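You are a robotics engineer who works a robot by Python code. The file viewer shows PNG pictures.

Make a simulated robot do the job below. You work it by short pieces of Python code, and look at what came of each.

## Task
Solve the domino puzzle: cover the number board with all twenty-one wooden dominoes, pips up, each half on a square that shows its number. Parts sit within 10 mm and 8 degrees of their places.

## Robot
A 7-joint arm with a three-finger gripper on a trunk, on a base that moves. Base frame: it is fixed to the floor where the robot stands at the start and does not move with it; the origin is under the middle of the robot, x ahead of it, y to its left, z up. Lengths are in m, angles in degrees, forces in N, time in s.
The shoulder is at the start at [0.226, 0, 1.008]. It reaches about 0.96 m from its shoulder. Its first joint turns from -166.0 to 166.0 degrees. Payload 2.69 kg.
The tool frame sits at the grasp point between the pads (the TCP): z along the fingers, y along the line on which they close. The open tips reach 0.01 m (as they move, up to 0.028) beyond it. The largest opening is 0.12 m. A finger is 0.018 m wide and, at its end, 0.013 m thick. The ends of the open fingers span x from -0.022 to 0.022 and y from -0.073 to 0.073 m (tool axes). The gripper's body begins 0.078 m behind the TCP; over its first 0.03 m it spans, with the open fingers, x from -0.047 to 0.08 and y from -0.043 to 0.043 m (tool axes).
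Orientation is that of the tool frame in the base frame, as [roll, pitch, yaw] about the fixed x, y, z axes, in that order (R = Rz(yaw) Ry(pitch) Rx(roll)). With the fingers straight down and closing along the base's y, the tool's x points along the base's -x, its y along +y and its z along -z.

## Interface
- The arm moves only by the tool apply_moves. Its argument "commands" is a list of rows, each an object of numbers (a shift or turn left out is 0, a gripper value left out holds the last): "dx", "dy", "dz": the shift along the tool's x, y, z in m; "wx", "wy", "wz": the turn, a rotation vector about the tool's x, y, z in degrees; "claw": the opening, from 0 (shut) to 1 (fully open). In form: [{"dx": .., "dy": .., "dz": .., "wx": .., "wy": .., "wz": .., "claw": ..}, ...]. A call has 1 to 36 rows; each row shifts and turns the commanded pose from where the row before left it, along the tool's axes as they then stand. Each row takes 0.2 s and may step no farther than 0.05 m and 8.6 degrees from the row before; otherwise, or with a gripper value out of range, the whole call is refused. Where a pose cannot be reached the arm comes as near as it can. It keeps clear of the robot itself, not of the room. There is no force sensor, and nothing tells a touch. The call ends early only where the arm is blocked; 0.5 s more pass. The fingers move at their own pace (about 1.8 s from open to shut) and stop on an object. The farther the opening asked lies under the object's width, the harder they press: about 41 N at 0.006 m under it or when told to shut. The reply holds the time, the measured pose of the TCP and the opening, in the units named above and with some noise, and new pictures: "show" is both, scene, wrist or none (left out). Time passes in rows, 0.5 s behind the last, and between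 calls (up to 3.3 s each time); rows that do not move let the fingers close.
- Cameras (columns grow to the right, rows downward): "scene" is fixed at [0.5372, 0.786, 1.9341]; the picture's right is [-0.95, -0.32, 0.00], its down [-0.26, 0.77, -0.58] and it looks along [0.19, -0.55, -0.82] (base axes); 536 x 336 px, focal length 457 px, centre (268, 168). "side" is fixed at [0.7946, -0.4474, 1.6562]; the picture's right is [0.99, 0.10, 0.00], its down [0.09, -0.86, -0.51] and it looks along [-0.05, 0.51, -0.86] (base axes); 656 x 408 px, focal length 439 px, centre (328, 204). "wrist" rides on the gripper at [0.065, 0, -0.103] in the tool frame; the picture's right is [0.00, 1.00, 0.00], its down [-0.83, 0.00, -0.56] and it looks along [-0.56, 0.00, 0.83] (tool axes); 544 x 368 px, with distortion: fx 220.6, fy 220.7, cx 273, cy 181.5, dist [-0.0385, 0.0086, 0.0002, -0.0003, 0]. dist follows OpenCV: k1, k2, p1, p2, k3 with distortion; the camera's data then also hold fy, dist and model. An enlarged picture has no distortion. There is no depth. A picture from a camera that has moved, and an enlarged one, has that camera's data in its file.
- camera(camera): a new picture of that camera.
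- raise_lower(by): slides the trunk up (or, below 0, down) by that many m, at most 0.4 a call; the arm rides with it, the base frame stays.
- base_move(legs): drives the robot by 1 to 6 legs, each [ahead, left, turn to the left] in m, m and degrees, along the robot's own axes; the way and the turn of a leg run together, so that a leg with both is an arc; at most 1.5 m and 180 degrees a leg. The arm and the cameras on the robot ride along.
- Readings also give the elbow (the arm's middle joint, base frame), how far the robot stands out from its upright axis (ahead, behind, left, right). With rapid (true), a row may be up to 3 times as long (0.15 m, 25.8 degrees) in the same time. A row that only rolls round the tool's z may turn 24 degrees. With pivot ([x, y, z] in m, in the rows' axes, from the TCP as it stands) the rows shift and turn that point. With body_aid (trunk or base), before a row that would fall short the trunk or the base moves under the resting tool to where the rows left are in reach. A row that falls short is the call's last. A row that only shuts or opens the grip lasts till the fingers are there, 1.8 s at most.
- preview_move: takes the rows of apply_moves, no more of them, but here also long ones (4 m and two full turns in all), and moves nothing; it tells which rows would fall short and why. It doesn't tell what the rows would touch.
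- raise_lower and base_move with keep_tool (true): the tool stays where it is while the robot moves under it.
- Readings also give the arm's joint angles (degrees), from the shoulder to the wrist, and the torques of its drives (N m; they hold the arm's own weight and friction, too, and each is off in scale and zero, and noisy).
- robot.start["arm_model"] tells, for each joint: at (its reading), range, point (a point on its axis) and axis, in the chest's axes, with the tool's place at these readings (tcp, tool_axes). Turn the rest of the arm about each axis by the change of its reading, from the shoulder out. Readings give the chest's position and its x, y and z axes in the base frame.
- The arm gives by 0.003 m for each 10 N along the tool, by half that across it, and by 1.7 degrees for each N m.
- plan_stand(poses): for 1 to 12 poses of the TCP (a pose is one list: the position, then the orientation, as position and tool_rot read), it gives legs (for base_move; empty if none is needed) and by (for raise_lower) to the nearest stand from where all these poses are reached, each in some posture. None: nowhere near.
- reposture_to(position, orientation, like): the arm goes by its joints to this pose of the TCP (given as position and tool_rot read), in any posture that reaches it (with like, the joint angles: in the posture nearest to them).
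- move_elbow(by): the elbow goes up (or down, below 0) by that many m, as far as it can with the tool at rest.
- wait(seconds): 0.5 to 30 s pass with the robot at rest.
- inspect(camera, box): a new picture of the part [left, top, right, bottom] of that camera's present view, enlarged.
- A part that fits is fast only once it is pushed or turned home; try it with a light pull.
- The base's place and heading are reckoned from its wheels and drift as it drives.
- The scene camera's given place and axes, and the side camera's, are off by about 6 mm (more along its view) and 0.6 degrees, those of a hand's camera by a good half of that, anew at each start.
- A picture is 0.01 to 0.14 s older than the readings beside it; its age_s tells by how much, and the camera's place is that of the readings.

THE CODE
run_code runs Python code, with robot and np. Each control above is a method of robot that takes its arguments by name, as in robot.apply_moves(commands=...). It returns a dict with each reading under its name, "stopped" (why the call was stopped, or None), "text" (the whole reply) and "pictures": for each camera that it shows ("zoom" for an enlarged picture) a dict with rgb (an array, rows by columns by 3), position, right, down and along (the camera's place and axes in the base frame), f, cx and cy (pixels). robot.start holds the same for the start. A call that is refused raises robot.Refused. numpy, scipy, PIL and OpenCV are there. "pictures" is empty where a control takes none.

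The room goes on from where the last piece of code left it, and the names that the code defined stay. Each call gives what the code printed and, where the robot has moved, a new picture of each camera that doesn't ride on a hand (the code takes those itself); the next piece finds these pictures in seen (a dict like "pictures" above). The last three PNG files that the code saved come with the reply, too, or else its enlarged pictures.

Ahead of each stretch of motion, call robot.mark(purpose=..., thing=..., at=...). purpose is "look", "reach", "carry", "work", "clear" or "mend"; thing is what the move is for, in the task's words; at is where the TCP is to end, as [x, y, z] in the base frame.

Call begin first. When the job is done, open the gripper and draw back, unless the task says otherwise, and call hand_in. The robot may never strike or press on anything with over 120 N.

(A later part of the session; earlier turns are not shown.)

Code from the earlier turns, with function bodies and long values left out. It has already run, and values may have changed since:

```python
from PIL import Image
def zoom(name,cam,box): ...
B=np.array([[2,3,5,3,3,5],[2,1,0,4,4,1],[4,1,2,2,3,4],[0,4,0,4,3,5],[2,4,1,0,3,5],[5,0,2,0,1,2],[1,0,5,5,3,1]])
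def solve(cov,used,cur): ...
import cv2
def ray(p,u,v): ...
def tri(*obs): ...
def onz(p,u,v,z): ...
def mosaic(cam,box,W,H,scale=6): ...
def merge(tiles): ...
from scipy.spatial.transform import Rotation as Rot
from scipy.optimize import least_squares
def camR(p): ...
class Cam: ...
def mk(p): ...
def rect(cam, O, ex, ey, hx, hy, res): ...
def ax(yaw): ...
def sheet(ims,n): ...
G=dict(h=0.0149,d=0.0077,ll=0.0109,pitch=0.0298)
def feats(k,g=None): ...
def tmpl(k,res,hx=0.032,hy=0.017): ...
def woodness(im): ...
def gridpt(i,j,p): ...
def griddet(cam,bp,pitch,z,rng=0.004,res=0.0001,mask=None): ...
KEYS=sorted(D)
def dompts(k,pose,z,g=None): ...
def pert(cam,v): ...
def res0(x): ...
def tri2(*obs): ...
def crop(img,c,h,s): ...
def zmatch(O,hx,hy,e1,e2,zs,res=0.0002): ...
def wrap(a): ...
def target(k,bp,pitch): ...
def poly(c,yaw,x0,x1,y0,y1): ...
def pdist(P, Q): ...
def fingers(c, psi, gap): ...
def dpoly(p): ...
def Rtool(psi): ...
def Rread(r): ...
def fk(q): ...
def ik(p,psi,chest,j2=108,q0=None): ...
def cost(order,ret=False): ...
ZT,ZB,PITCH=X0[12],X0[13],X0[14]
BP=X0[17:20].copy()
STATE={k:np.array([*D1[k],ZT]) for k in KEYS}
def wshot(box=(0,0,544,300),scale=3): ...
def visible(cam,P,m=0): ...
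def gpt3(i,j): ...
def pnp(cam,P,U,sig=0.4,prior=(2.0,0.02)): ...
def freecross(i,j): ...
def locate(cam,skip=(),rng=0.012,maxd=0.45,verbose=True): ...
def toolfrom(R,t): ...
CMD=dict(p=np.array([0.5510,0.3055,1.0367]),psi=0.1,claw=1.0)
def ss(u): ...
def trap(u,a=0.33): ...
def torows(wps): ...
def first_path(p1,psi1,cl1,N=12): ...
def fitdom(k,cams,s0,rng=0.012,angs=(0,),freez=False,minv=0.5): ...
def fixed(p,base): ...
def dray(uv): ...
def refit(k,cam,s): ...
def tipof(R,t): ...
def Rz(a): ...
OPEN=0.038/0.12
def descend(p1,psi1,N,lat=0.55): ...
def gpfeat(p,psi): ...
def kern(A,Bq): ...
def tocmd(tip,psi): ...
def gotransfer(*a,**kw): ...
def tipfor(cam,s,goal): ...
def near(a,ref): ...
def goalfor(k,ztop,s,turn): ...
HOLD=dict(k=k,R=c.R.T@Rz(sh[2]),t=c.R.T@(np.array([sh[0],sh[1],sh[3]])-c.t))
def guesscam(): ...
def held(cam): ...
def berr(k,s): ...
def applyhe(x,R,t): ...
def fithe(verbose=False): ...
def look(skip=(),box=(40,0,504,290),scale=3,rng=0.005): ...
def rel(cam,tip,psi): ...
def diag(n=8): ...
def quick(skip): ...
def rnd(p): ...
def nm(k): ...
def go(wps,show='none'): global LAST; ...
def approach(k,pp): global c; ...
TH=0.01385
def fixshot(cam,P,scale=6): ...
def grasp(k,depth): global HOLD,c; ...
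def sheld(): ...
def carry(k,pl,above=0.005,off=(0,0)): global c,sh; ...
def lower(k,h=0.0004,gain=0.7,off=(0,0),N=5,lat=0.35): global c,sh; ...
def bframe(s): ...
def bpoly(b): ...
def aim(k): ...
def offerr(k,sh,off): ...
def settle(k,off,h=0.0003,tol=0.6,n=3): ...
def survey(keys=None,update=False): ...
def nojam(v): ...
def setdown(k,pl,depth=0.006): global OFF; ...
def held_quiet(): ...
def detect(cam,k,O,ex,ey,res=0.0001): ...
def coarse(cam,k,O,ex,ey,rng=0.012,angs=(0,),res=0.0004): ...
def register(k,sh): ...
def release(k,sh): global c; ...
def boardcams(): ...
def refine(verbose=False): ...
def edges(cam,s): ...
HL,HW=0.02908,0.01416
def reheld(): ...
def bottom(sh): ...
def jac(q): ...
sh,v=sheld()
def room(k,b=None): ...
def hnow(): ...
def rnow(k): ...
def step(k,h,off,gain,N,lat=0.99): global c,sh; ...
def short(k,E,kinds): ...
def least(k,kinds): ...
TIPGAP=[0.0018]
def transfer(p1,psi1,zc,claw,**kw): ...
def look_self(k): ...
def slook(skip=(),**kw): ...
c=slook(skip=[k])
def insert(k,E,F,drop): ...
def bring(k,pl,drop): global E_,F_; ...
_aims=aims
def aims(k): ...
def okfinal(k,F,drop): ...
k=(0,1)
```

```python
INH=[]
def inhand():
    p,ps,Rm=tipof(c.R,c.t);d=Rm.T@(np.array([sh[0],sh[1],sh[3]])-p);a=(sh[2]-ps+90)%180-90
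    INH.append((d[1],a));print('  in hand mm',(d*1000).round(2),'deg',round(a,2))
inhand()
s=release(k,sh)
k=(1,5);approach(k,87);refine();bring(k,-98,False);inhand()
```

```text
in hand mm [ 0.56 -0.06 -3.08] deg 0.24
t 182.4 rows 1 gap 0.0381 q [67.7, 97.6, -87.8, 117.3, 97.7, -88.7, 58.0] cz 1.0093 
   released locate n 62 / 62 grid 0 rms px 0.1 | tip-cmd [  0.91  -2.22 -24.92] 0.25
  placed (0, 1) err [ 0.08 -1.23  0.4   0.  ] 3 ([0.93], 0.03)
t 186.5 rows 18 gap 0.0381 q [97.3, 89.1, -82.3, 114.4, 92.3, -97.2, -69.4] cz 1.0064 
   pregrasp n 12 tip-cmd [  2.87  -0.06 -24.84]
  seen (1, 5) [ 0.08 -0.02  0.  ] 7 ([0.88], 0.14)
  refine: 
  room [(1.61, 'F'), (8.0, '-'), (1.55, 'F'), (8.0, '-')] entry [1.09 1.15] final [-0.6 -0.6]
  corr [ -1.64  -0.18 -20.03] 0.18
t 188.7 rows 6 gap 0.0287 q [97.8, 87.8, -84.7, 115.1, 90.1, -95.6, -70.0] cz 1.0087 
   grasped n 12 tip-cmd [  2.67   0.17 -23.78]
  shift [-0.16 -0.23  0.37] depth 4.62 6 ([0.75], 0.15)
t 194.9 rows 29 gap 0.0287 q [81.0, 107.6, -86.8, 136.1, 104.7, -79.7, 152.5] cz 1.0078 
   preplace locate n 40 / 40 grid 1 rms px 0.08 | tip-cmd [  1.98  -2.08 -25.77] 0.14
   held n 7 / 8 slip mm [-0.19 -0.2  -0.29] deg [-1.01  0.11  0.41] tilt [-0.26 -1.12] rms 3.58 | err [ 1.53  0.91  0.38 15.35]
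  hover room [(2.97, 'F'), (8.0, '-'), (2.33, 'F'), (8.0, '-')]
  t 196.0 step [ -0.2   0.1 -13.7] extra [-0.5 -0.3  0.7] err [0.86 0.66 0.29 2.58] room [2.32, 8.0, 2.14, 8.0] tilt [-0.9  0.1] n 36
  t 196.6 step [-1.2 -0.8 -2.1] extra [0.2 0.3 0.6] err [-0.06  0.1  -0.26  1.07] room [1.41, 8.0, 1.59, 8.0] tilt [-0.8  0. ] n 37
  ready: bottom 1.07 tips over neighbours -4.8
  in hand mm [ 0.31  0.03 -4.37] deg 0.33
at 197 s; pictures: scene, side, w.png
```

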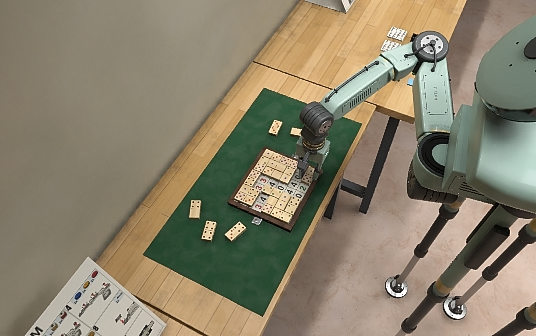

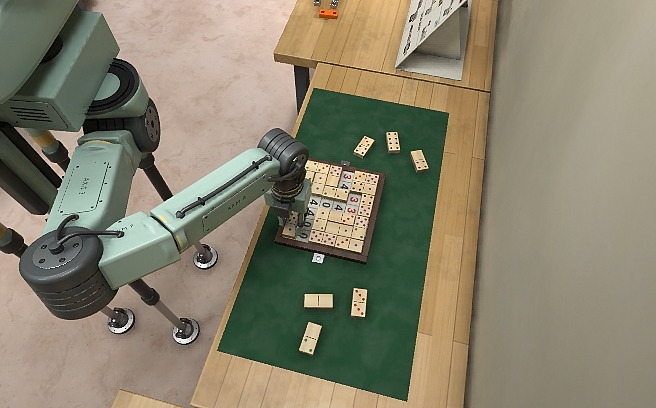

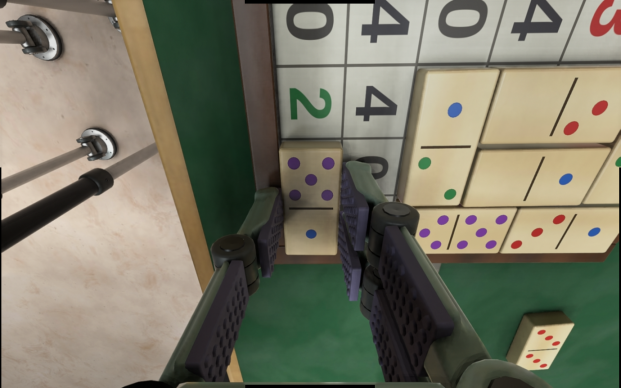

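```python
def held(cam):
    k=HOLD['k'];R=cam.R@HOLD['R'];O=cam.t+cam.R@HOLD['t']
    o=detect(cam,k,O,R[:,0],R[:,1]);F=np.c_[feats(k),np.zeros(len(feats(k)))];ii=list(o)
    if len(o)<2: raise RuntimeError('held domino not seen')
    def f(v):
        Rn=R@Rot.from_rotvec(v[:3]).as_matrix()
        return np.r_[((cam.proj(O+R@v[3:]+F[ii]@Rn.T)-np.array([o[i] for i in ii]))/0.2).ravel(),v[:3]/np.radians([0.5,0.5,1]),v[3:]/[0.0005,0.0005,0.0003]]
    s=least_squares(f,np.zeros(6),x_scale=[.01,.01,.01,.001,.001,.001],loss='soft_l1');v=s.x
    Rn=R@Rot.from_rotvec(v[:3]).as_matrix();On=O+R@v[3:]
    print('  held n',len(o),'/',len(F),'slip mm',(v[3:]*1000).round(2),'deg',np.degrees(v[:3]).round(2),'rms',np.sqrt(np.mean(s.fun**2)).round(2))
    return np.array([On[0],On[1],np.degrees(np.arctan2(Rn[1,0],Rn[0,0])),On[2]]),v
s=release(k,sh)
k=(3,3);approach(k,-91);refine();bring(k,-98,True);inhand()
```

```text
t 197.4 rows 1 gap 0.0378 q [80.9, 106.7, -89.2, 136.8, 102.3, -78.6, 153.6] cz 1.0078 
   released locate n 35 / 35 grid 1 rms px 0.09 | tip-cmd [  1.7   -2.24 -24.69] -0.03
  placed (1, 5) err [-0.18 -0.07 -0.58 -0.21] 7 ([0.95], 0.15)
t 200.3 rows 12 gap 0.0378 q [72.6, 101.2, -93.5, 95.9, 100.8, -85.7, 114.0] cz 1.0059 
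   pregrasp self look n 8 vs model mm [-0.2   2.   -0.11] yaw -0.02
  seen (3, 3) [-0. -0. -0.] 8 ([0.9], 0.08)
  refine: 
  room [(1.08, (2, 2)), (2.09, (4, 5)), (1.79, (0, 3)), (1.07, (1, 4))] entry [ 0.5  -0.36] final [ 0.5  -0.36]
  corr [  0.22  -2.09 -17.62] 0.01
t 202.4 rows 6 gap 0.0287 q [72.9, 99.5, -94.6, 96.2, 98.9, -84.2, 113.9] cz 1.0058 
   grasped self look n 8 vs model mm [ 0.18  1.9  -1.28] yaw -0.1
  shift [ 0. -0.  0.] depth 4.72 8 ([0.81], 0.12)
t 205.5 rows 13 gap 0.0287 q [56.0, 105.6, -92.3, 112.8, 103.8, -82.0, 153.7] cz 1.0092 
   preplace locate n 65 / 66 grid 1 rms px 0.16 | tip-cmd [  0.22  -1.92 -24.99] 0.17
   held n 7 / 8 slip mm [ 0.04  0.02 -0.08] deg [ 0.16  0.02 -0.01] rms 0.65 | err [ 0.17  0.56  0.14 16.68]
  hover room [(1.06, (2, 2)), (1.97, (4, 5)), (2.32, (0, 3)), (0.56, (1, 4))]
  t 206.0 step [ 0.2 -0.6 -0.8] extra [ 0.  -0.5 -0.2] err [ 0.43 -0.47  0.13 15.7 ] room [1.45, 1.59, 1.32, 1.57] tilt [ 0.2 -0. ] n 66
  t 206.8 step [ 0.   0.  -4.3] extra [-0.4  0.6 -0.4] err [-1.000e-02  1.000e-01  1.300e-01  1.102e+01] room [1.0, 2.03, 1.89, 1.0] tilt [0.2 0. ] n 65
  t 207.9 step [ 0.3 -0.4 -3.3] extra [-0.2  0.5  0.1] err [ 0.11  0.18 -0.36  7.8 ] room [1.19, 1.96, 1.89, 0.81] tilt [0.2 0. ] n 66
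  ready: bottom 7.8 tips over neighbours 1.65
  in hand mm [ 0.1  -0.05 -4.65] deg 0.16
at 208 s; pictures: scene, side, w.png
```

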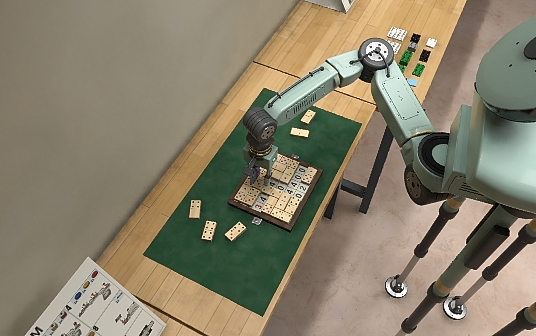

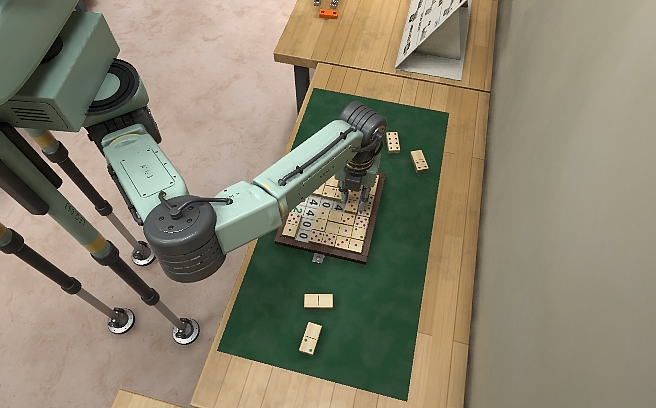

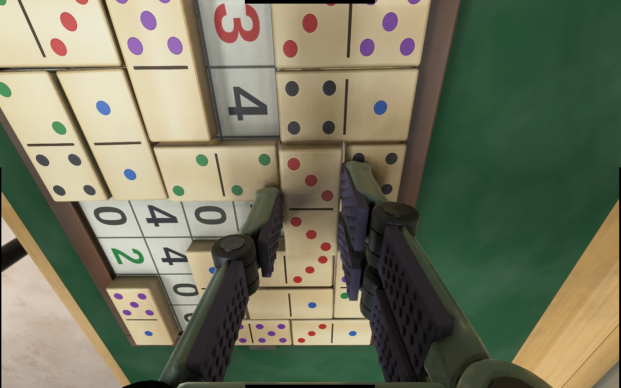

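```python
s=release(k,sh)
k=(0,4);approach(k,-72);refine();bring(k,-8,True);inhand()
```

```text
t 208.4 rows 1 gap 0.0378 q [55.9, 106.0, -93.6, 112.9, 103.6, -80.8, 154.0] cz 1.0069 
   released locate n 71 / 71 grid 1 rms px 0.1 | tip-cmd [ -0.1   -2.28 -25.39] -0.08
  placed (3, 3) err [ 1.6  -1.11  0.31 -0.21] 8 ([0.94], 0.05)
t 211.2 rows 12 gap 0.0378 q [20.7, 99.3, -96.5, 70.2, 101.0, -87.1, 121.0] cz 1.0092 
   pregrasp n 63 tip-cmd [ -0.95  -2.63 -25.14]
  seen (0, 4) [ 0.01  0.03 -0.07] 6 ([0.93], 0.09)
  refine: 
  room [(8.0, '-'), (2.96, (3, 3)), (1.87, (0, 3)), (1.34, (2, 2))] entry [ 0.26 -0.26] final [ 0.6  -0.26]
  corr [ -0.38  -0.54 -18.1 ] 0.17
t 213.4 rows 6 gap 0.0288 q [21.1, 97.8, -97.0, 70.9, 99.7, -86.0, 120.9] cz 1.0092 
   grasped n 34 tip-cmd [ -1.58  -3.35 -24.62]
  shift [-0.72 -0.17  0.21] depth 3.24 5 ([0.82], 0.23)
t 216.7 rows 15 gap 0.0288 q [62.1, 99.0, -86.2, 122.2, 99.6, -88.3, 68.3] cz 1.0089 
   preplace locate n 79 / 79 grid 1 rms px 0.15 | tip-cmd [ -0.05  -2.12 -24.95] 0.07
   held n 5 / 6 slip mm [ 0.01 -0.13  0.01] deg [-0.11 -0.11  0.23] rms 0.16 | err [-0.38 -0.63  0.21 16.91]
  hover room [(8.0, '-'), (3.34, (3, 3)), (1.26, (1, 2)), (1.85, (2, 2))]
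  t 217.6 step [ 0.3  0.1 -5.5] extra [ 0.1  0.1 -0.2] err [ 0.02 -0.39  0.21 11.3 ] room [8.0, 2.99, 1.49, 1.63] tilt [-0.1 -0.1] n 78
  t 218.4 step [ 0.4  0.  -5.1] extra [-0.6 -0.1  0.2] err [-0.09 -0.49  0.2   6.47] room [8.0, 3.11, 1.39, 1.73] tilt [-0.1 -0.1] n 77
  ready: bottom 6.47 tips over neighbours 1.7
  in hand mm [ 0.57 -0.05 -3.27] deg 0.13
at 218 s; pictures: scene, side, w.png
```

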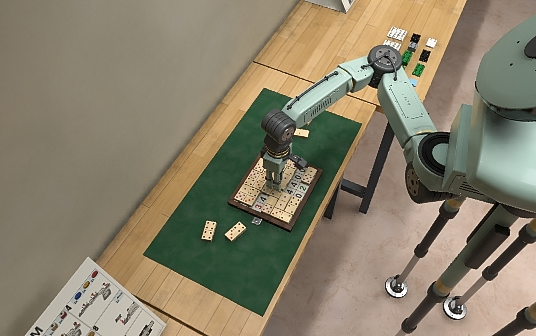

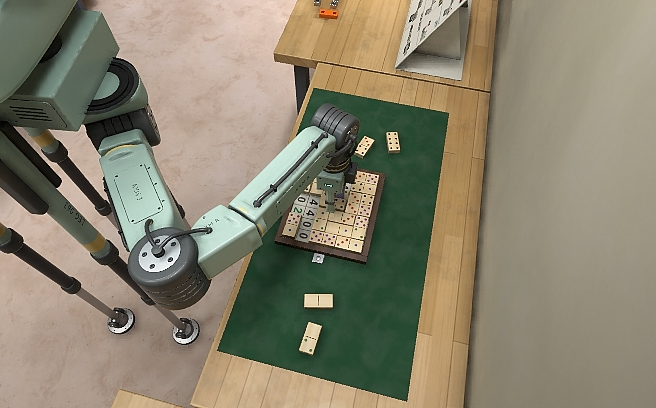

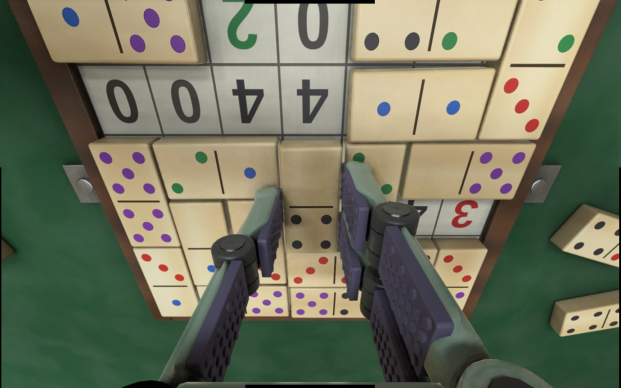

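```python
step(k,hnow(),(0.0012,-0.00026),0.8,2)
assert min(r[0] for r in rnow(k))>0.2 and (tipof(c.R,c.t)[0][2]-ZB-TH)>0.0022
s=release(k,sh)
k=(0,0);approach(k,6);cams=refine(True)
Image.fromarray(cams[1].rgb).save('b.png')
```

```text
t 219.3 step [ 1.1  0.  -0. ] extra [ 0.5  0.  -0.2] err [ 1.45 -0.2  -0.3   6.21] room [8.0, 1.44, 1.52, 1.38] tilt [-0.1 -0.1] n 73
t 219.8 rows 1 gap 0.0379 q [61.9, 98.2, -87.4, 122.1, 98.2, -87.7, 68.9] cz 1.0089 
   released locate n 77 / 77 grid 1 rms px 0.17 | tip-cmd [ -0.07  -2.09 -24.93] -0.06
  placed (0, 4) err [1.14 0.51 0.06 0.02] 6 ([0.96], 0.09)
t 223.3 rows 12 gap 0.0379 q [85.9, 94.1, -86.0, 111.7, 95.1, -92.4, 20.2] cz 1.0065 
   pregrasp n 33 tip-cmd [ 2.000e-02 -1.090e+00 -2.465e+01]
  seen (0, 0) [-0.    0.06 -0.35] 2 ([0.9], 0.0)
(0, 1) [ 0.08 -1.22  0.36  0.  ] 3 ([0.38, 0.99], 0.01)
(0, 3) [-1.08 -0.46  0.05  0.  ] 10 ([0.93, 0.99], 0.08)
(0, 4) [1.18 0.52 0.03 0.  ] 12 ([0.98, 0.99], 0.04)
(0, 5) [-0.11  0.58 -0.18 -0.09] 14 ([0.97, 0.99], 0.05)
(1, 1) [0.61 0.94 1.08 0.  ] 8 ([0.98, 0.99], 0.05)
(1, 2) [-0.29 -0.62  0.32  0.  ] 5 ([0.14, 0.99], 0.03)
(1, 3) [-0.49 -0.69  0.03  0.  ] 11 ([0.66, 0.99], 0.06)
(1, 4) [ 0.52 -0.13  0.3   0.04] 14 ([0.98, 0.99], 0.08)
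(1, 5) [-0.24 -0.04 -0.6   0.  ] 8 ([0.59, 0.99], 0.02)
(2, 2) [ 0.28 -0.07  0.01 -0.01] 12 ([0.99, 0.99], 0.05)
(2, 3) [-0.2   0.54 -0.13  0.  ] 14 ([0.98, 0.99], 0.09)
(2, 4) [-0.93  0.62  0.35  0.  ] 16 ([0.98, 0.99], 0.05)
(2, 5) [-0.69 -0.29 -0.15  0.  ] 18 ([0.98, 0.99], 0.05)
(3, 3) [ 1.61 -1.01  0.34  0.  ] 16 ([0.98, 0.99], 0.05)
(3, 5) [ 0.4  -0.79  0.26  0.  ] 20 ([0.98, 0.99], 0.06)
(4, 5) [ 0.76 -0.01 -0.15  0.  ] 22 ([0.98, 0.99], 0.05)
(5, 5) [-0.01 -0.6   0.03 -0.04] 12 ([0.1, 0.99], 0.04)
  refine:
at 223 s; pictures: scene, side, w.png, b.png
```

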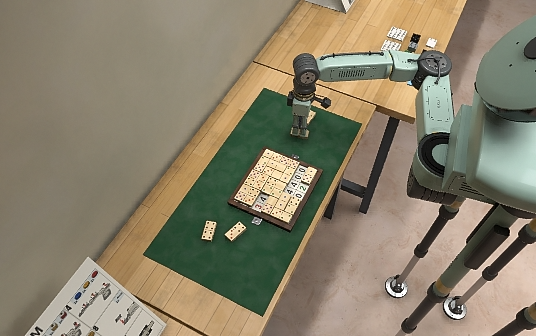

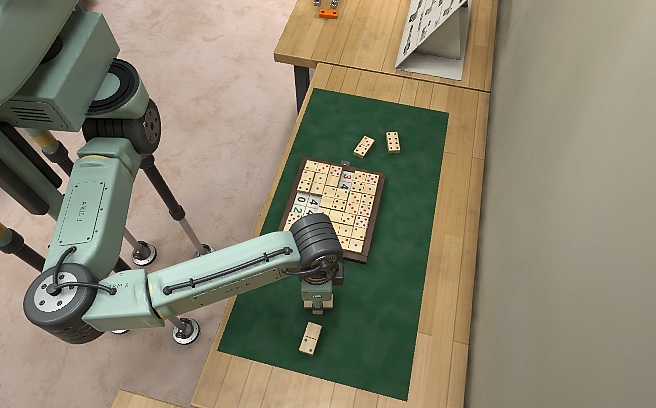

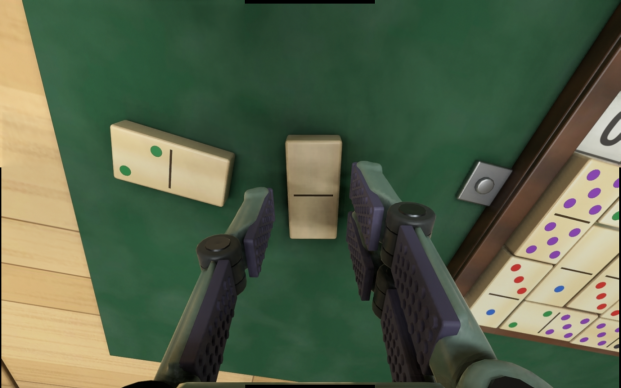

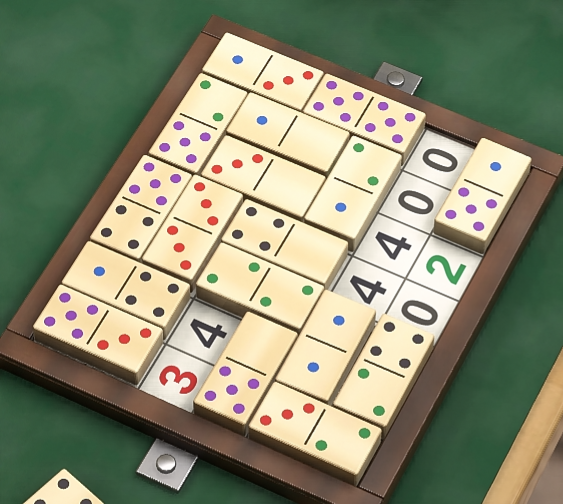

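```python
_held=held
def held(cam):
    k=HOLD['k']
    if k!=(0,0): return _held(cam)
    p,ps,Rm=tipof(cam.R,cam.t);R=cam.R@HOLD['R'];O=cam.t+cam.R@HOLD['t']
    O=O+Rm[:,1]*(-0.00005-(O-p)@Rm[:,1]);ya=np.degrees(np.arctan2(R[1,0],R[0,0]));R=Rz(0.2-((ya-ps+90)%180-90))@R
    o=detect(cam,k,O,R[:,0],R[:,1]);v=np.zeros(6)
    if len(o)<2: raise RuntimeError('held domino not seen')
    Pq=cam.onz(np.array(list(o.values())),O[2]);d=Pq.mean(0)-O;v[3]=d@R[:,0];v[4]=0.3*d@R[:,1];dd=Pq[1]-Pq[0]
    print('  line offset mm',round(v[3]*1000,2),round(d@R[:,1]*1000,2),'line yaw',round(np.degrees(-dd@R[:,0]/np.linalg.norm(dd)),2))
    On=O+R[:,0]*v[3];return np.array([On[0],On[1],np.degrees(np.arctan2(R[1,0],R[0,0])),On[2]]),v
bring(k,82,True);inhand()
```

```text
room [(1.35, (1, 5)), (1.12, (1, 2)), (1.55, 'F'), (8.0, '-')] entry [-0.12  1.15] final [-0.12 -0.6 ]
  corr [  0.89   1.1  -17.72] 0.2
t 225.6 rows 6 gap 0.0292 q [85.7, 93.6, -88.2, 111.8, 93.8, -90.6, 19.9] cz 1.0053 
   grasped n 29 tip-cmd [  0.16  -1.2  -24.92]
  shift [ 0.06 -0.2   0.53] depth 4.03 2 ([0.76], 0.0)
t 229.2 rows 16 gap 0.0292 q [76.7, 91.7, -81.2, 131.3, 97.1, -95.3, -26.7] cz 1.009 
   preplace locate n 81 / 81 grid 1 rms px 0.11 | tip-cmd [  0.32  -2.48 -23.95] 0.13
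   line offset mm -0.02 -0.06 line yaw -0.05 | err [-0.38  0.55  0.09 18.19]
  hover room [(0.88, (1, 5)), (1.58, (1, 2)), (2.14, 'F'), (8.0, '-')]
  t 229.9 step [ 0.2  0.2 -6.8] extra [-0.1  0.1  0.2] err [-0.42  0.94  0.07 11.63] room [0.89, 1.57, 2.48, 8.0] tilt [0. 0.] n 79
  t 230.6 step [ 0.1 -1.2 -4.6] extra [ 0.3  0.3 -0.6] err [0.05 0.16 0.06 6.46] room [1.36, 1.1, 1.7, 8.0] tilt [0. 0.] n 73
  ready: bottom 6.46 tips over neighbours 0.94
  in hand mm [ 0.13 -0.05 -4.03] deg 0.2
at 231 s; pictures: scene, side, w.png
```

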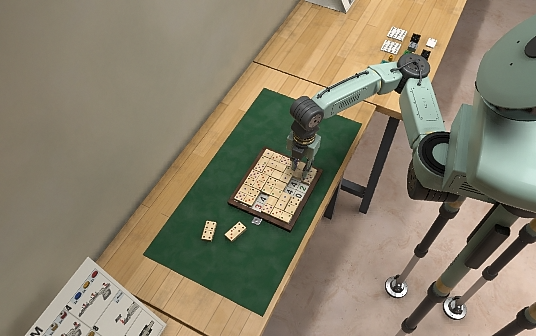

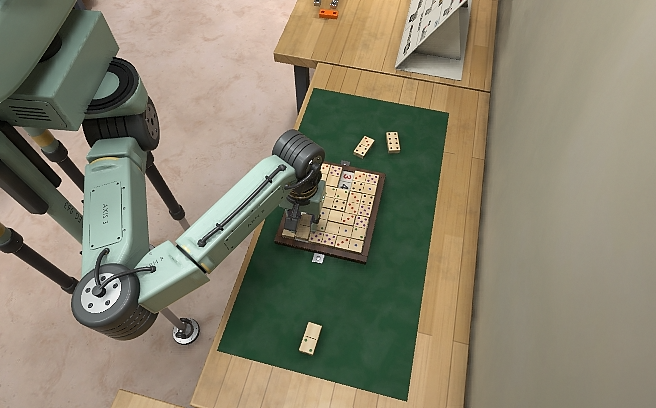

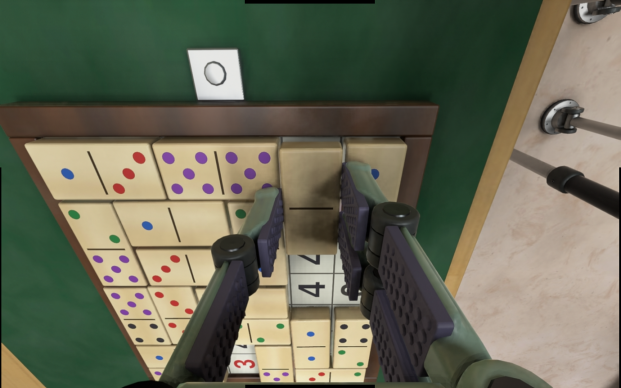

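```python
step(k,hnow()+0.0004,(-0.0001,-0.0007),0.8,2)
assert okfinal(k,F_,True) and (tipof(c.R,c.t)[0][2]-ZB-TH)>0.0021
s=release(k,sh)
k=(0,2);approach(k,78);refine();print(berr((0,0),STATE[0,0]));bring(k,82,False)
```

```text
t 231.3 step [-0.2 -0.7  0.4] extra [ 0.5 -0.4 -0.4] err [ 0.45 -0.88  0.08  6.48] room [1.76, 0.71, 0.66, 8.0] tilt [0. 0.] n 71
t 231.8 rows 1 gap 0.038 q [77.0, 91.2, -83.2, 131.4, 95.5, -94.2, -27.1] cz 1.0095 
   released locate n 70 / 70 grid 1 rms px 0.12 | tip-cmd [  0.96  -2.38 -24.64] 0.24
  placed (0, 0) err [-1.17  0.24 -0.88  0.  ] 2 ([0.68], 0.0)
t 234.6 rows 12 gap 0.038 q [89.5, 88.8, -83.1, 103.8, 90.3, -97.0, -64.0] cz 1.0126 
   pregrasp self look n 4 vs model mm [ 0.17 -0.69  0.59] yaw -0.09
  seen (0, 2) [-0.  0. -0.] 4 ([0.87], 0.1)
  refine: (1, 2) moved [ 0.42 -0.03  0.04] (1, 5) moved [-0.74  0.14  0.37]
[-1.18  0.24 -0.91  0.  ]
  room [(1.61, 'F'), (8.0, '-'), (1.25, (1, 5)), (1.84, (2, 4))] entry [1.09 0.3 ] final [-0.6  0.3]
  corr [ -0.23   0.69 -20.28] -0.05
t 236.9 rows 6 gap 0.0287 q [89.7, 87.1, -84.8, 104.4, 88.2, -95.9, -63.8] cz 1.0126 
   grasped self look n 4 vs model mm [-0.09  0.14  0.27] yaw -0.37
  shift [-0.  0.  0.] depth 5.77 4 ([0.73], 0.05)
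t 240.2 rows 14 gap 0.0287 q [69.0, 93.4, -81.7, 136.2, 98.2, -93.3, -13.8] cz 1.0121 
   preplace locate n 95 / 95 grid 0 rms px 0.09 | tip-cmd [ -0.12  -2.25 -24.01] 0.14
   held n 3 / 4 slip mm [-0.1   0.34 -0.13] deg [ 0.85 -0.17 -0.86] rms 0.74 | err [ 0.38  0.75 -0.89 17.4 ]
  hover room [(1.55, 'F'), (8.0, '-'), (1.95, (1, 5)), (0.83, (2, 4))]
  t 240.8 step [ 0.4 -0.4 -1.6] extra [-0.1 -0.7 -0.7] err [ 0.67 -0.25 -0.12 15.22] room [2.21, 8.0, 1.03, 2.07] tilt [ 0.6 -0.1] n 90
  t 241.6 step [ 0.3  0.3 -0. ] extra [ 0.7 -0.   0.1] err [ 1.83  0.2  -0.61 15.3 ] room [3.12, 8.0, 1.44, 1.5] tilt [ 1.2 -0.2] n 96
Traceback (most recent call last):
  File "code69", line 4, in <module>
    k=(0,2);approach(k,78);refine();print(berr((0,0),STATE[0,0]));bring(k,82,False)
                                                                  ~~~~~^^^^^^^^^^^^
  File "code61", line 37, in bring
    carry(k,pl,above=0.003,off=E_);insert(k,E_,F_,drop)
                                   ~~~~~~^^^^^^^^^^^^^^
  File "code61", line 14, in insert
    step(k,min(max(hnow(),TH+0.0012),TH+0.002),E,0.6,2)
    ~~~~^^^^^^^^^^^^^^^^^^^^^^^^^^^^^^^^^^^^^^^^^^^^^^^
  File "code54", line 40, in step
    if ex_[2]>0.0014 or np.degrees(np.abs(v[:2])).max()>0.9 or np.abs(v[3:]).max()>0.0005: raise RuntimeError('caught?')
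                                                                                           ^^^^^^^^^^^^^^^^^^^^^^^^^^^^^
RuntimeError: caught?
at 242 s; pictures: scene, side, w.png
```

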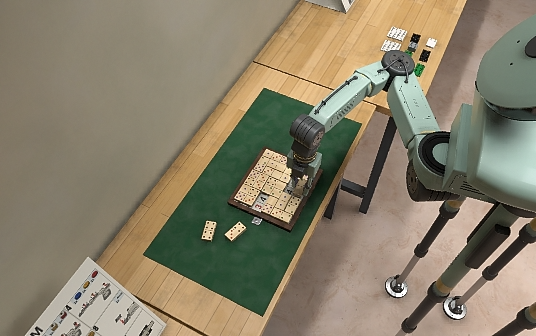

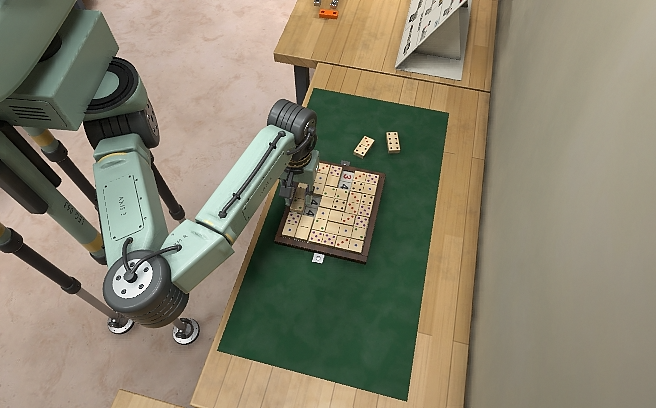

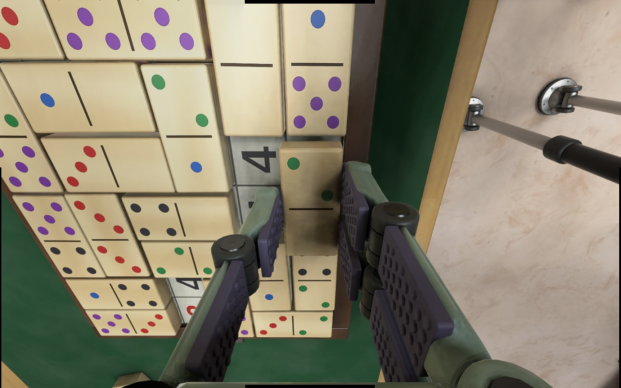

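```python
def held(cam):
    k=HOLD['k']
    if k not in((0,0),(0,2)): return _held(cam)
    p,ps,Rm=tipof(cam.R,cam.t);R=cam.R@HOLD['R'];O=cam.t+cam.R@HOLD['t']
    O=O+Rm[:,1]*(-0.00005-(O-p)@Rm[:,1]);ya=np.degrees(np.arctan2(R[1,0],R[0,0]));R=Rz(0.2-((ya-ps+90)%180-90))@R
    o=detect(cam,k,O,R[:,0],R[:,1]);v=np.zeros(6)
    if len(o)<1: raise RuntimeError('held domino not seen')
    d=(cam.onz(np.array(list(o.values())),O[2])-O)@R[:,:2]-feats(k)[list(o)];v[3]=np.median(d[:,0])
    print('  feature offsets mm',(d*1000).round(2).tolist())
    On=O+R[:,0]*v[3];return np.array([On[0],On[1],np.degrees(np.arctan2(R[1,0],R[0,0])),On[2]]),v
sh,v=sheld();print(rnow(k))
im=c.rgb.astype(float);im=np.clip((im/255)**0.6*255,0,255).astype(np.uint8).copy()
e1,e2=ax(sh[2]);Pq=np.array([np.array([sh[0],sh[1],sh[3]-0.0005])+a*HL*e1+b*HW*e2 for a,b in((-1,-1),(1,-1),(1,1),(-1,1))])
im=cv2.resize(im,None,fx=2,fy=2,interpolation=cv2.INTER_CUBIC);cv2.polylines(im,[np.round(c.proj(Pq)*2-0.5).astype(np.int32)],True,(255,0,255),1)
u=(c.proj(Pq).mean(0)*2).astype(int);Image.fromarray(im[u[1]-330:u[1]+330,u[0]-280:u[0]+280]).save('w.png')
```

```text
feature offsets mm [[-0.01, 0.06], [-0.0, 0.46], [-0.02, 0.46]] | err [ 1.35  0.06  0.36 15.44]
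[(2.79, 'F'), (8.0, '-'), (1.27, (1, 5)), (1.83, (2, 4))]
at 242 s; pictures: w.png
```

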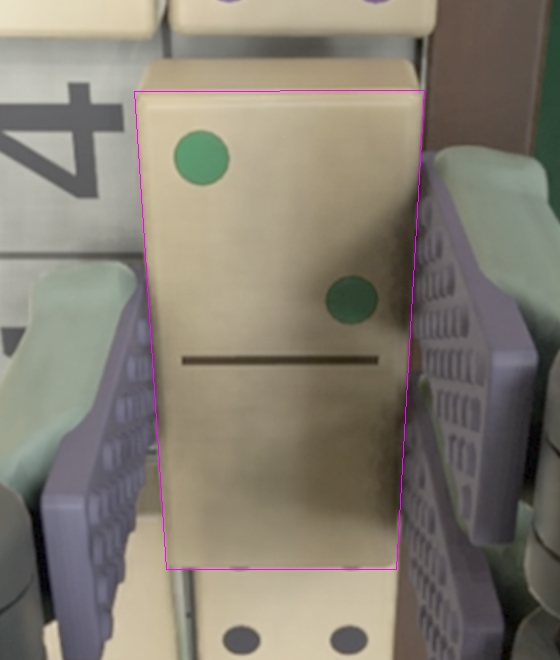

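```python
Rh=c.R@HOLD['R'];ya=np.degrees(np.arctan2(Rh[1,0],Rh[0,0]))
HOLD['R']=c.R.T@Rz(sh[2]-ya)@Rh;HOLD['t']=c.R.T@(np.array([sh[0],sh[1],sh[3]])-c.t)
insert(k,E_,F_,False)
```

```text
hover room [(2.79, 'F'), (8.0, '-'), (1.27, (1, 5)), (1.83, (2, 4))]
  t 242.3 step [-0.1  0.1 -4. ] extra [-0.9  0.  -0.2] err [ 0.4   0.1   0.38 11.28] room [1.81, 8.0, 1.26, 1.82] tilt [0. 0.] n 90
  t 243.1 step [ 0.4  0.1 -5.5] extra [-0.5 -0.1  0.7] err [0.28 0.07 0.36 6.53] room [1.71, 8.0, 1.24, 1.85] tilt [0. 0.] n 89
  t 244.0 step [ 0.3  0.  -4.8] extra [0.8 0.2 0.1] err [ 1.33  0.44 -0.15  1.94] room [2.86, 8.0, 1.73, 1.37] tilt [0. 0.] n 88
  t 244.7 step [-1.5  0.1 -1.5] extra [ 0.4 -0.6 -0.5] err [ 0.33 -0.21 -0.13  0.04] room [1.86, 8.0, 1.08, 2.01] tilt [0. 0.] n 89
  t 245.4 step [-0.6  0.5 -0. ] extra [-0.7  0.1 -0. ] err [-1.06  0.21 -0.13  0.01] room [0.48, 8.0, 1.49, 1.6] tilt [0. 0.] n 87
  ready: bottom 0.01 tips over neighbours -7.26
at 245 s; pictures: scene, side, w.png
```

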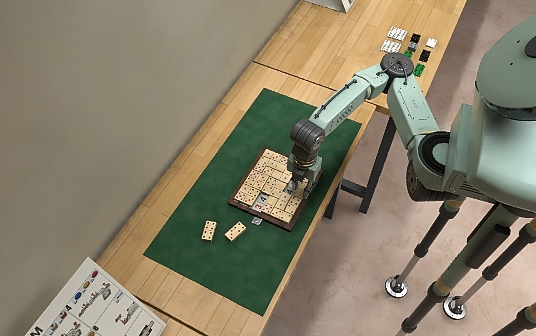

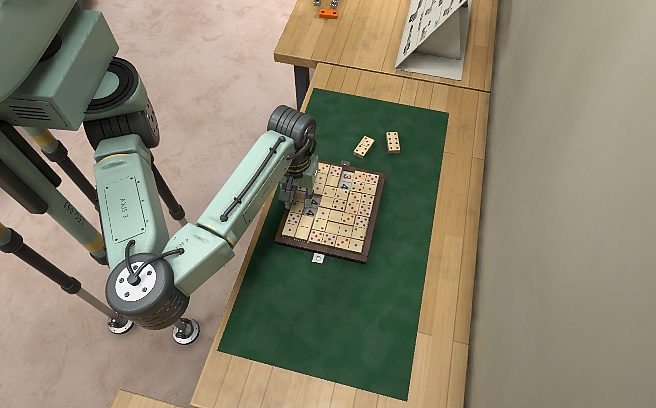

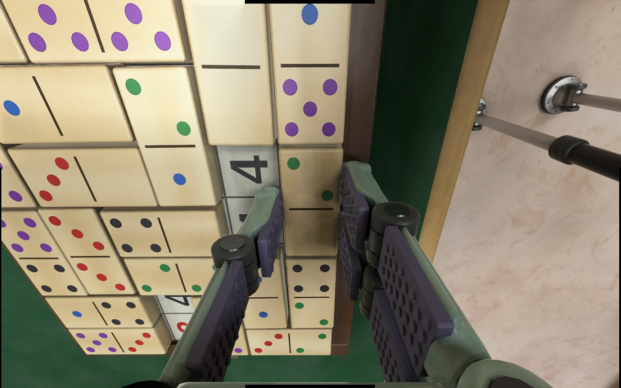

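```python
s=release(k,sh)
def aims(k):
    E,F=_aims(k)
    if k==(3,4): E=F=(F[0],F[1]-0.0002)
    return E,F
k=(3,4);approach(k,65);refine();bring(k,82,True)
```

```text
t 246.2 rows 1 gap 0.038 q [69.2, 91.9, -84.4, 136.8, 95.3, -92.5, -13.9] cz 1.0122 
   released locate n 89 / 89 grid 0 rms px 0.09 | tip-cmd [ -0.45  -3.29 -24.18] 0.06
  placed (0, 2) err [-0.55  0.24 -1.    0.  ] 3 ([0.81], 0.39)
t 249.0 rows 12 gap 0.038 q [30.4, 95.3, -88.7, 102.9, 95.5, -89.8, 7.5] cz 1.0149 
   pregrasp self look n 9 vs model mm [-0.74 -0.31  0.35] yaw -0.08
  seen (3, 4) [-0. -0. -0.] 9 ([0.86], 0.09)
  refine: (0, 2) moved [-0.53 -0.03  1.21]
  room [(1.41, (0, 5)), (1.71, (3, 5)), (1.42, (2, 2)), (1.55, 'F')] entry [0.15 0.07] final [0.15 0.07]
  corr [  0.65   0.34 -18.12] -0.34
t 251.2 rows 6 gap 0.029 q [30.4, 93.9, -90.1, 103.0, 93.7, -88.8, 8.0] cz 1.0149 
   grasped self look n 8 vs model mm [-0.36 -0.58  1.08] yaw 0.36
  shift [-0.05  0.02  0.02] depth 2.74 8 ([0.74], 0.65)
t 253.5 rows 9 gap 0.029 q [49.1, 94.7, -83.8, 116.2, 96.8, -93.5, -14.6] cz 1.0057 
   preplace locate n 53 / 53 grid 0 rms px 0.1 | tip-cmd [ -1.16  -3.64 -23.81] -0.01
   held n 6 / 9 slip mm [-0.08 -0.02 -0.18] deg [0.03 0.05 0.06] rms 0.55 | err [-0.34 -0.41  0.16 17.82]
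  hover room [(1.05, (0, 5)), (2.07, (3, 5)), (0.9, (2, 2)), (2.0, 'F')]
  t 254.3 step [ 0.2  0.1 -6.4] extra [ 0.4  0.1 -0.5] err [ 0.26 -0.18  0.16 11.02] room [1.59, 1.53, 1.21, 1.7] tilt [0.  0.1] n 50
  t 255.1 step [-0.1  0.  -5.3] extra [ 0.1 -0.3  0.5] err [ 0.37 -0.4   0.14  6.21] room [1.71, 1.41, 0.99, 1.92] tilt [0. 0.] n 51
  ready: bottom 6.21 tips over neighbours 2.11
at 255 s; pictures: scene, side, w.png
```

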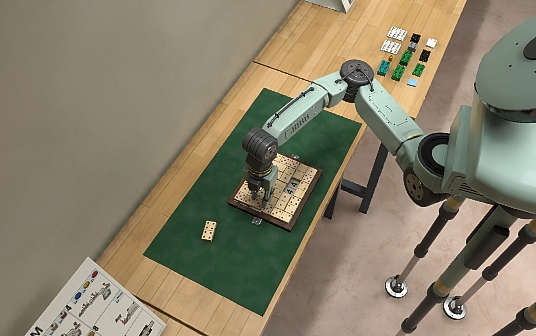

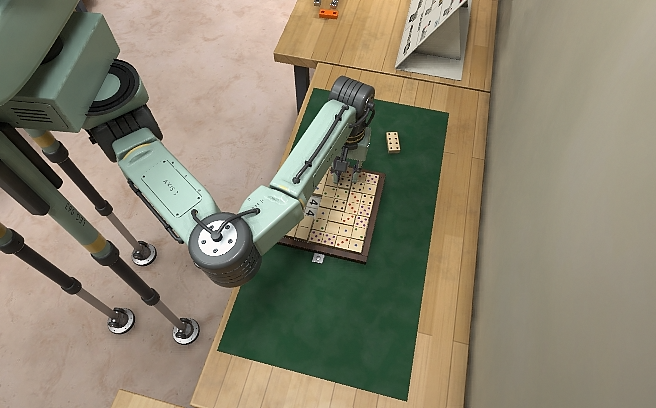

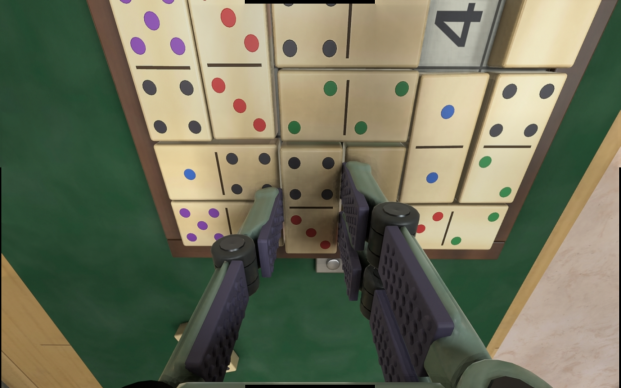

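```python
s=release(k,sh)
k=(4,4);approach(k,99);refine();bring(k,82,True)
```

```text
t 255.7 rows 1 gap 0.0379 q [49.1, 93.7, -85.7, 116.5, 95.0, -92.3, -14.5] cz 1.0082 
   released locate n 50 / 50 grid 0 rms px 0.12 | tip-cmd [ -0.75  -3.85 -25.14] 0.16
  placed (3, 4) err [-1.4  -0.77 -0.23 -0.06] 8 ([0.94], 0.15)
t 258.1 rows 10 gap 0.0379 q [21.4, 93.8, -87.4, 84.4, 93.6, -93.1, -35.2] cz 1.0068 
   pregrasp self look n 10 vs model mm [-1.27  0.21 -0.01] yaw -0.04
  seen (4, 4) [ 0. -0. -0.] 10 ([0.89], 0.16)
  refine: 
  room [(2.37, (0, 2)), (1.36, (1, 2)), (0.85, (0, 0)), (1.98, (1, 1))] entry [-0.5   0.56] final [-0.5   0.56]
  corr [  1.47  -0.41 -17.87] 0.18
t 260.3 rows 6 gap 0.0289 q [21.4, 92.8, -89.1, 84.3, 92.7, -91.3, -35.9] cz 1.0079 
   grasped self look n 6 vs model mm [-1.9   0.04  0.32] yaw -0.44
  shift [ 0. -0.  0.] depth 3.29 6 ([0.79], 0.08)
t 263.4 rows 14 gap 0.0289 q [67.1, 92.3, -81.8, 131.1, 97.1, -94.6, -17.2] cz 1.0106 
   preplace locate n 98 / 98 grid 0 rms px 0.13 | tip-cmd [ -0.39  -3.16 -24.55] -0.08
   held n 7 / 10 slip mm [-0.04 -0.01 -0.07] deg [-0.06 -0.02 -0.04] rms 0.34 | err [-0.82  0.5  -0.24 16.66]
  hover room [(1.48, (0, 2)), (2.14, (1, 2)), (1.4, (0, 0)), (1.43, (1, 1))]
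  t 264.1 step [ 0.1  0.  -5.3] extra [0.4 0.1 0.4] err [-0.24  0.69 -0.25 11.86] room [2.0, 1.61, 1.6, 1.24] tilt [-0. -0.] n 95
  t 265.0 step [-0.2 -0.1 -5.6] extra [-0.5  0.7 -0.4] err [-0.98  1.21  0.25  5.9 ] room [1.46, 2.34, 1.98, 0.83] tilt [-0. -0.] n 91
  ready: bottom 5.9 tips over neighbours 1.14
at 265 s; pictures: scene, side, w.png
```

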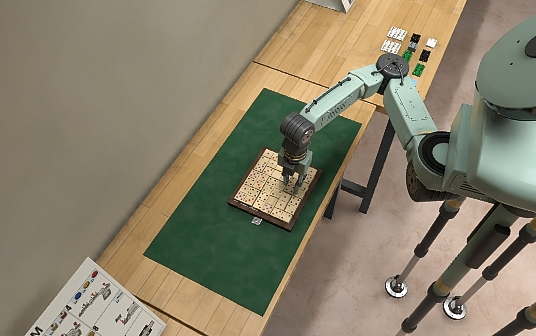

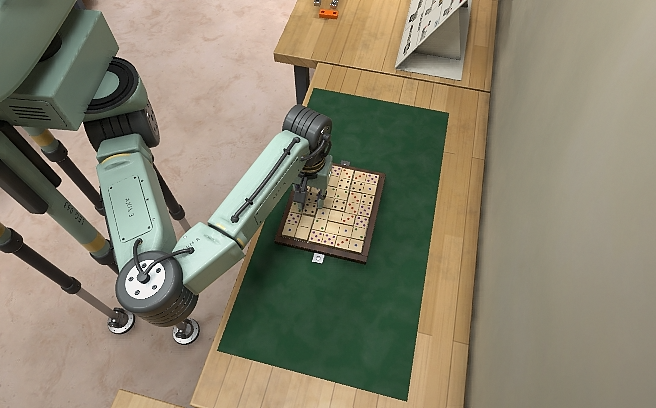

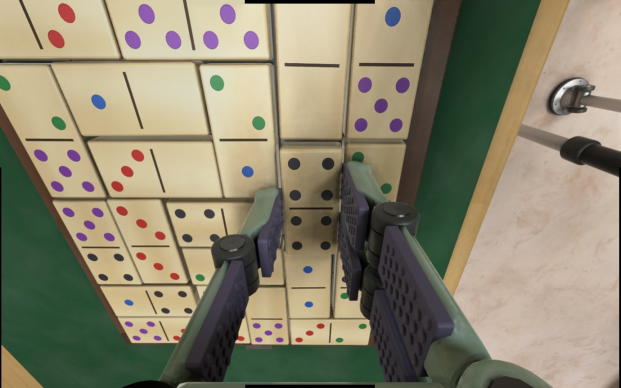

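```python
s=release(k,sh)
p0=CMD['p'].copy();p1=np.array([0.62,-0.12,0.96]);N=11;w=[]
for i in range(1,N+1):
    u=i/N;s_=float(trap((u-0.15)/0.85,0.4));w.append((np.array([*(p0[:2]+s_*(p1-p0)[:2]),p0[2]+float(trap(u/0.85,0.35))*(p1[2]-p0[2])]),CMD['psi'],OPEN if i<4 else 1.0))
pv=robot.preview_move(commands=torows(w))['text'];assert 'every row is in reach' in pv,pv
robot.mark(purpose="clear",thing="number board",at=rnd(p1))
go(w)
cams=boardcams();worst=np.zeros(4)
for k_ in KEYS:
    s2,n,info=fitdom(k_,cams,STATE[k_],rng=0.003,minv=0.6,freez=True);e=berr(k_,s2);worst=np.maximum(worst,abs(e))
    # squares under the two halves, from the measured pose
    e1=ax(s2[2])[0];under=[]
    for sg in(-1,1):
        b=bframe([s2[0]+sg*G['h']*e1[0],s2[1]+sg*G['h']*e1[1],0]);under.append(int(B[int(3.5-b[1]/PITCH),int(b[0]/PITCH+3)]))
    print(k_,'on',under,'ok' if tuple(under)==k_ else 'WRONG',e,n,info)
print('worst dx,dy,deg,dz',worst)
ex,ey=ax(BP[2]);O=[BP[0],BP[1],ZB+TH]
Image.fromarray(np.hstack([rect(cm,O,ex,ey,0.11,0.125,0.0004)[0] for cm in cams])).save('w.png')
```

```text
t 265.6 rows 1 gap 0.0381 q [67.1, 91.4, -83.3, 131.4, 95.5, -94.0, -17.5] cz 1.0106 
   released locate n 93 / 93 grid 0 rms px 0.13 | tip-cmd [ -0.53  -2.41 -24.48] 0.13
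  placed (4, 4) err [-0.47  1.56  0.54 -0.14] 8 ([0.91], 0.08)
t 268.4 rows 11 gap 0.1199 q [103.4, 106.1, -63.9, 128.2, 119.1, -99.3, -51.2] cz 1.007 
(0, 0) on [0, 0] ok [-1.18  0.24 -0.91  0.02] 4 ([0.94, 0.95], 0.04)
(0, 1) on [0, 1] ok [ 0.11 -1.24  0.49 -0.02] 6 ([0.95, 0.97], 0.04)
(0, 2) on [0, 2] ok [-1.01  0.14  0.1  -0.03] 8 ([0.97, 0.98], 0.05)
(0, 3) on [0, 3] ok [-1.05 -0.48  0.09  0.04] 10 ([0.96, 0.97], 0.06)
(0, 4) on [0, 4] ok [ 1.18  0.52  0.03 -0.  ] 12 ([0.96, 0.98], 0.04)
(0, 5) on [0, 5] ok [-0.23  0.55 -0.18 -0.05] 14 ([0.96, 0.97], 0.04)
(1, 1) on [1, 1] ok [ 0.61  0.94  1.08 -0.04] 8 ([0.96, 0.97], 0.03)
(1, 2) on [1, 2] ok [ 0.13 -0.6   0.35  0.01] 10 ([0.97, 0.98], 0.03)
(1, 3) on [1, 3] ok [-0.49 -0.69  0.04  0.02] 12 ([0.96, 0.98], 0.05)
(1, 4) on [1, 4] ok [ 0.53 -0.12  0.3  -0.02] 14 ([0.97, 0.98], 0.06)
(1, 5) on [1, 5] ok [-0.99 -0.01 -0.24  0.02] 15 ([0.63, 0.97], 0.04)
(2, 2) on [2, 2] ok [ 0.28 -0.06  0.01 -0.04] 12 ([0.97, 0.98], 0.04)
(2, 3) on [2, 3] ok [-0.2   0.55 -0.13 -0.08] 14 ([0.97, 0.97], 0.06)
(2, 4) on [2, 4] ok [-0.93  0.63  0.35 -0.04] 16 ([0.96, 0.98], 0.03)
(2, 5) on [2, 5] ok [-0.69 -0.29 -0.15  0.01] 18 ([0.96, 0.97], 0.05)
(3, 3) on [3, 3] ok [ 1.61 -1.01  0.34 -0.02] 16 ([0.96, 0.98], 0.04)
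(3, 4) on [3, 4] ok [-1.41 -0.81 -0.21 -0.04] 18 ([0.96, 0.98], 0.04)
(3, 5) on [3, 5] ok [ 0.41 -0.79  0.26 -0.04] 20 ([0.96, 0.97], 0.04)
(4, 4) on [4, 4] ok [-0.47  1.49  0.55 -0.02] 20 ([0.96, 0.98], 0.03)
(4, 5) on [4, 5] ok [ 0.76 -0.01 -0.15 -0.01] 22 ([0.96, 0.97], 0.04)
(5, 5) on [5, 5] ok [ 0.03 -0.56  0.04  0.02] 24 ([0.96, 0.97], 0.04)
worst dx,dy,deg,dz [1.61 1.49 1.08 0.08]
at 268 s; pictures: scene, side, w.png
```

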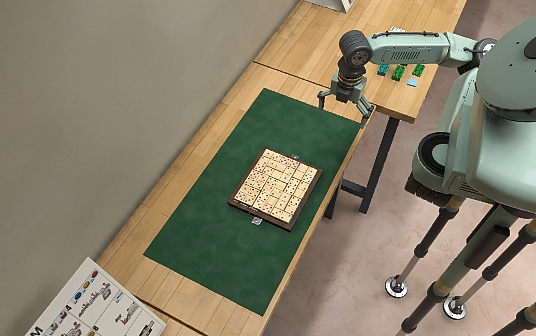

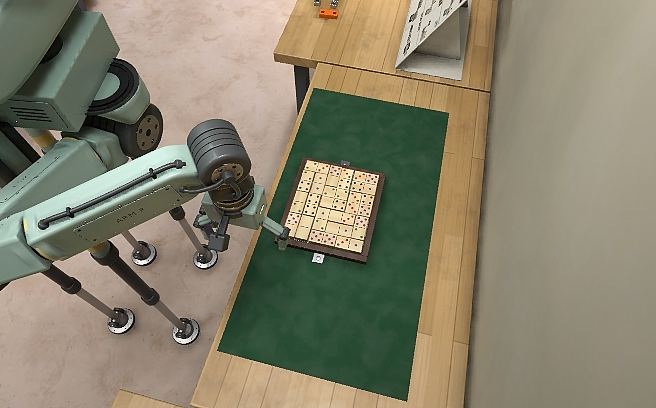

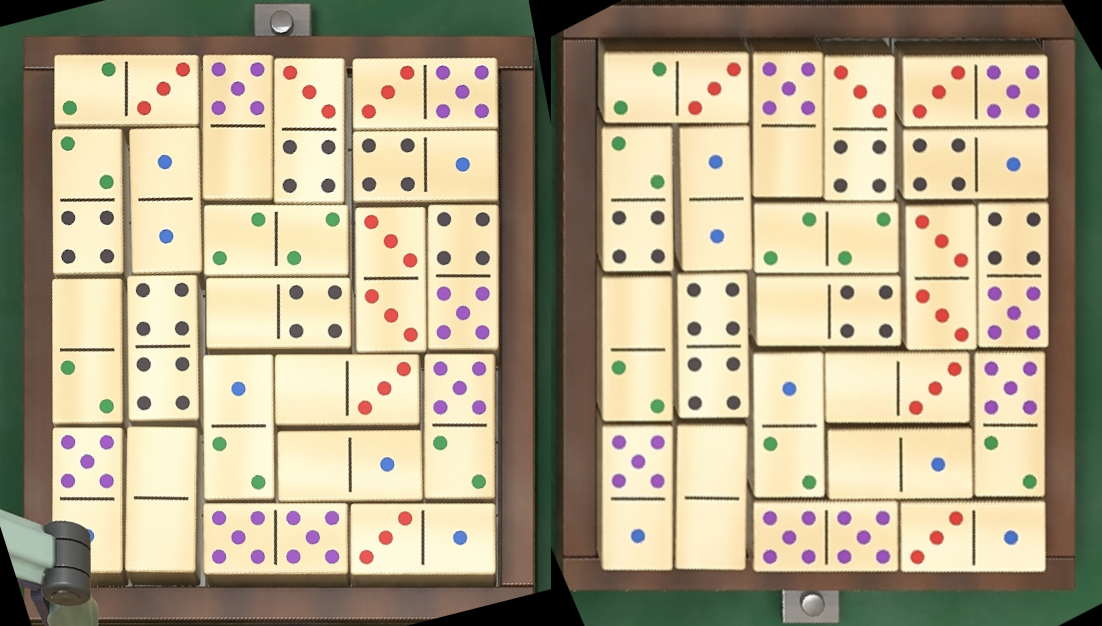

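Request:
hand_in()

```text
Handed in.
```

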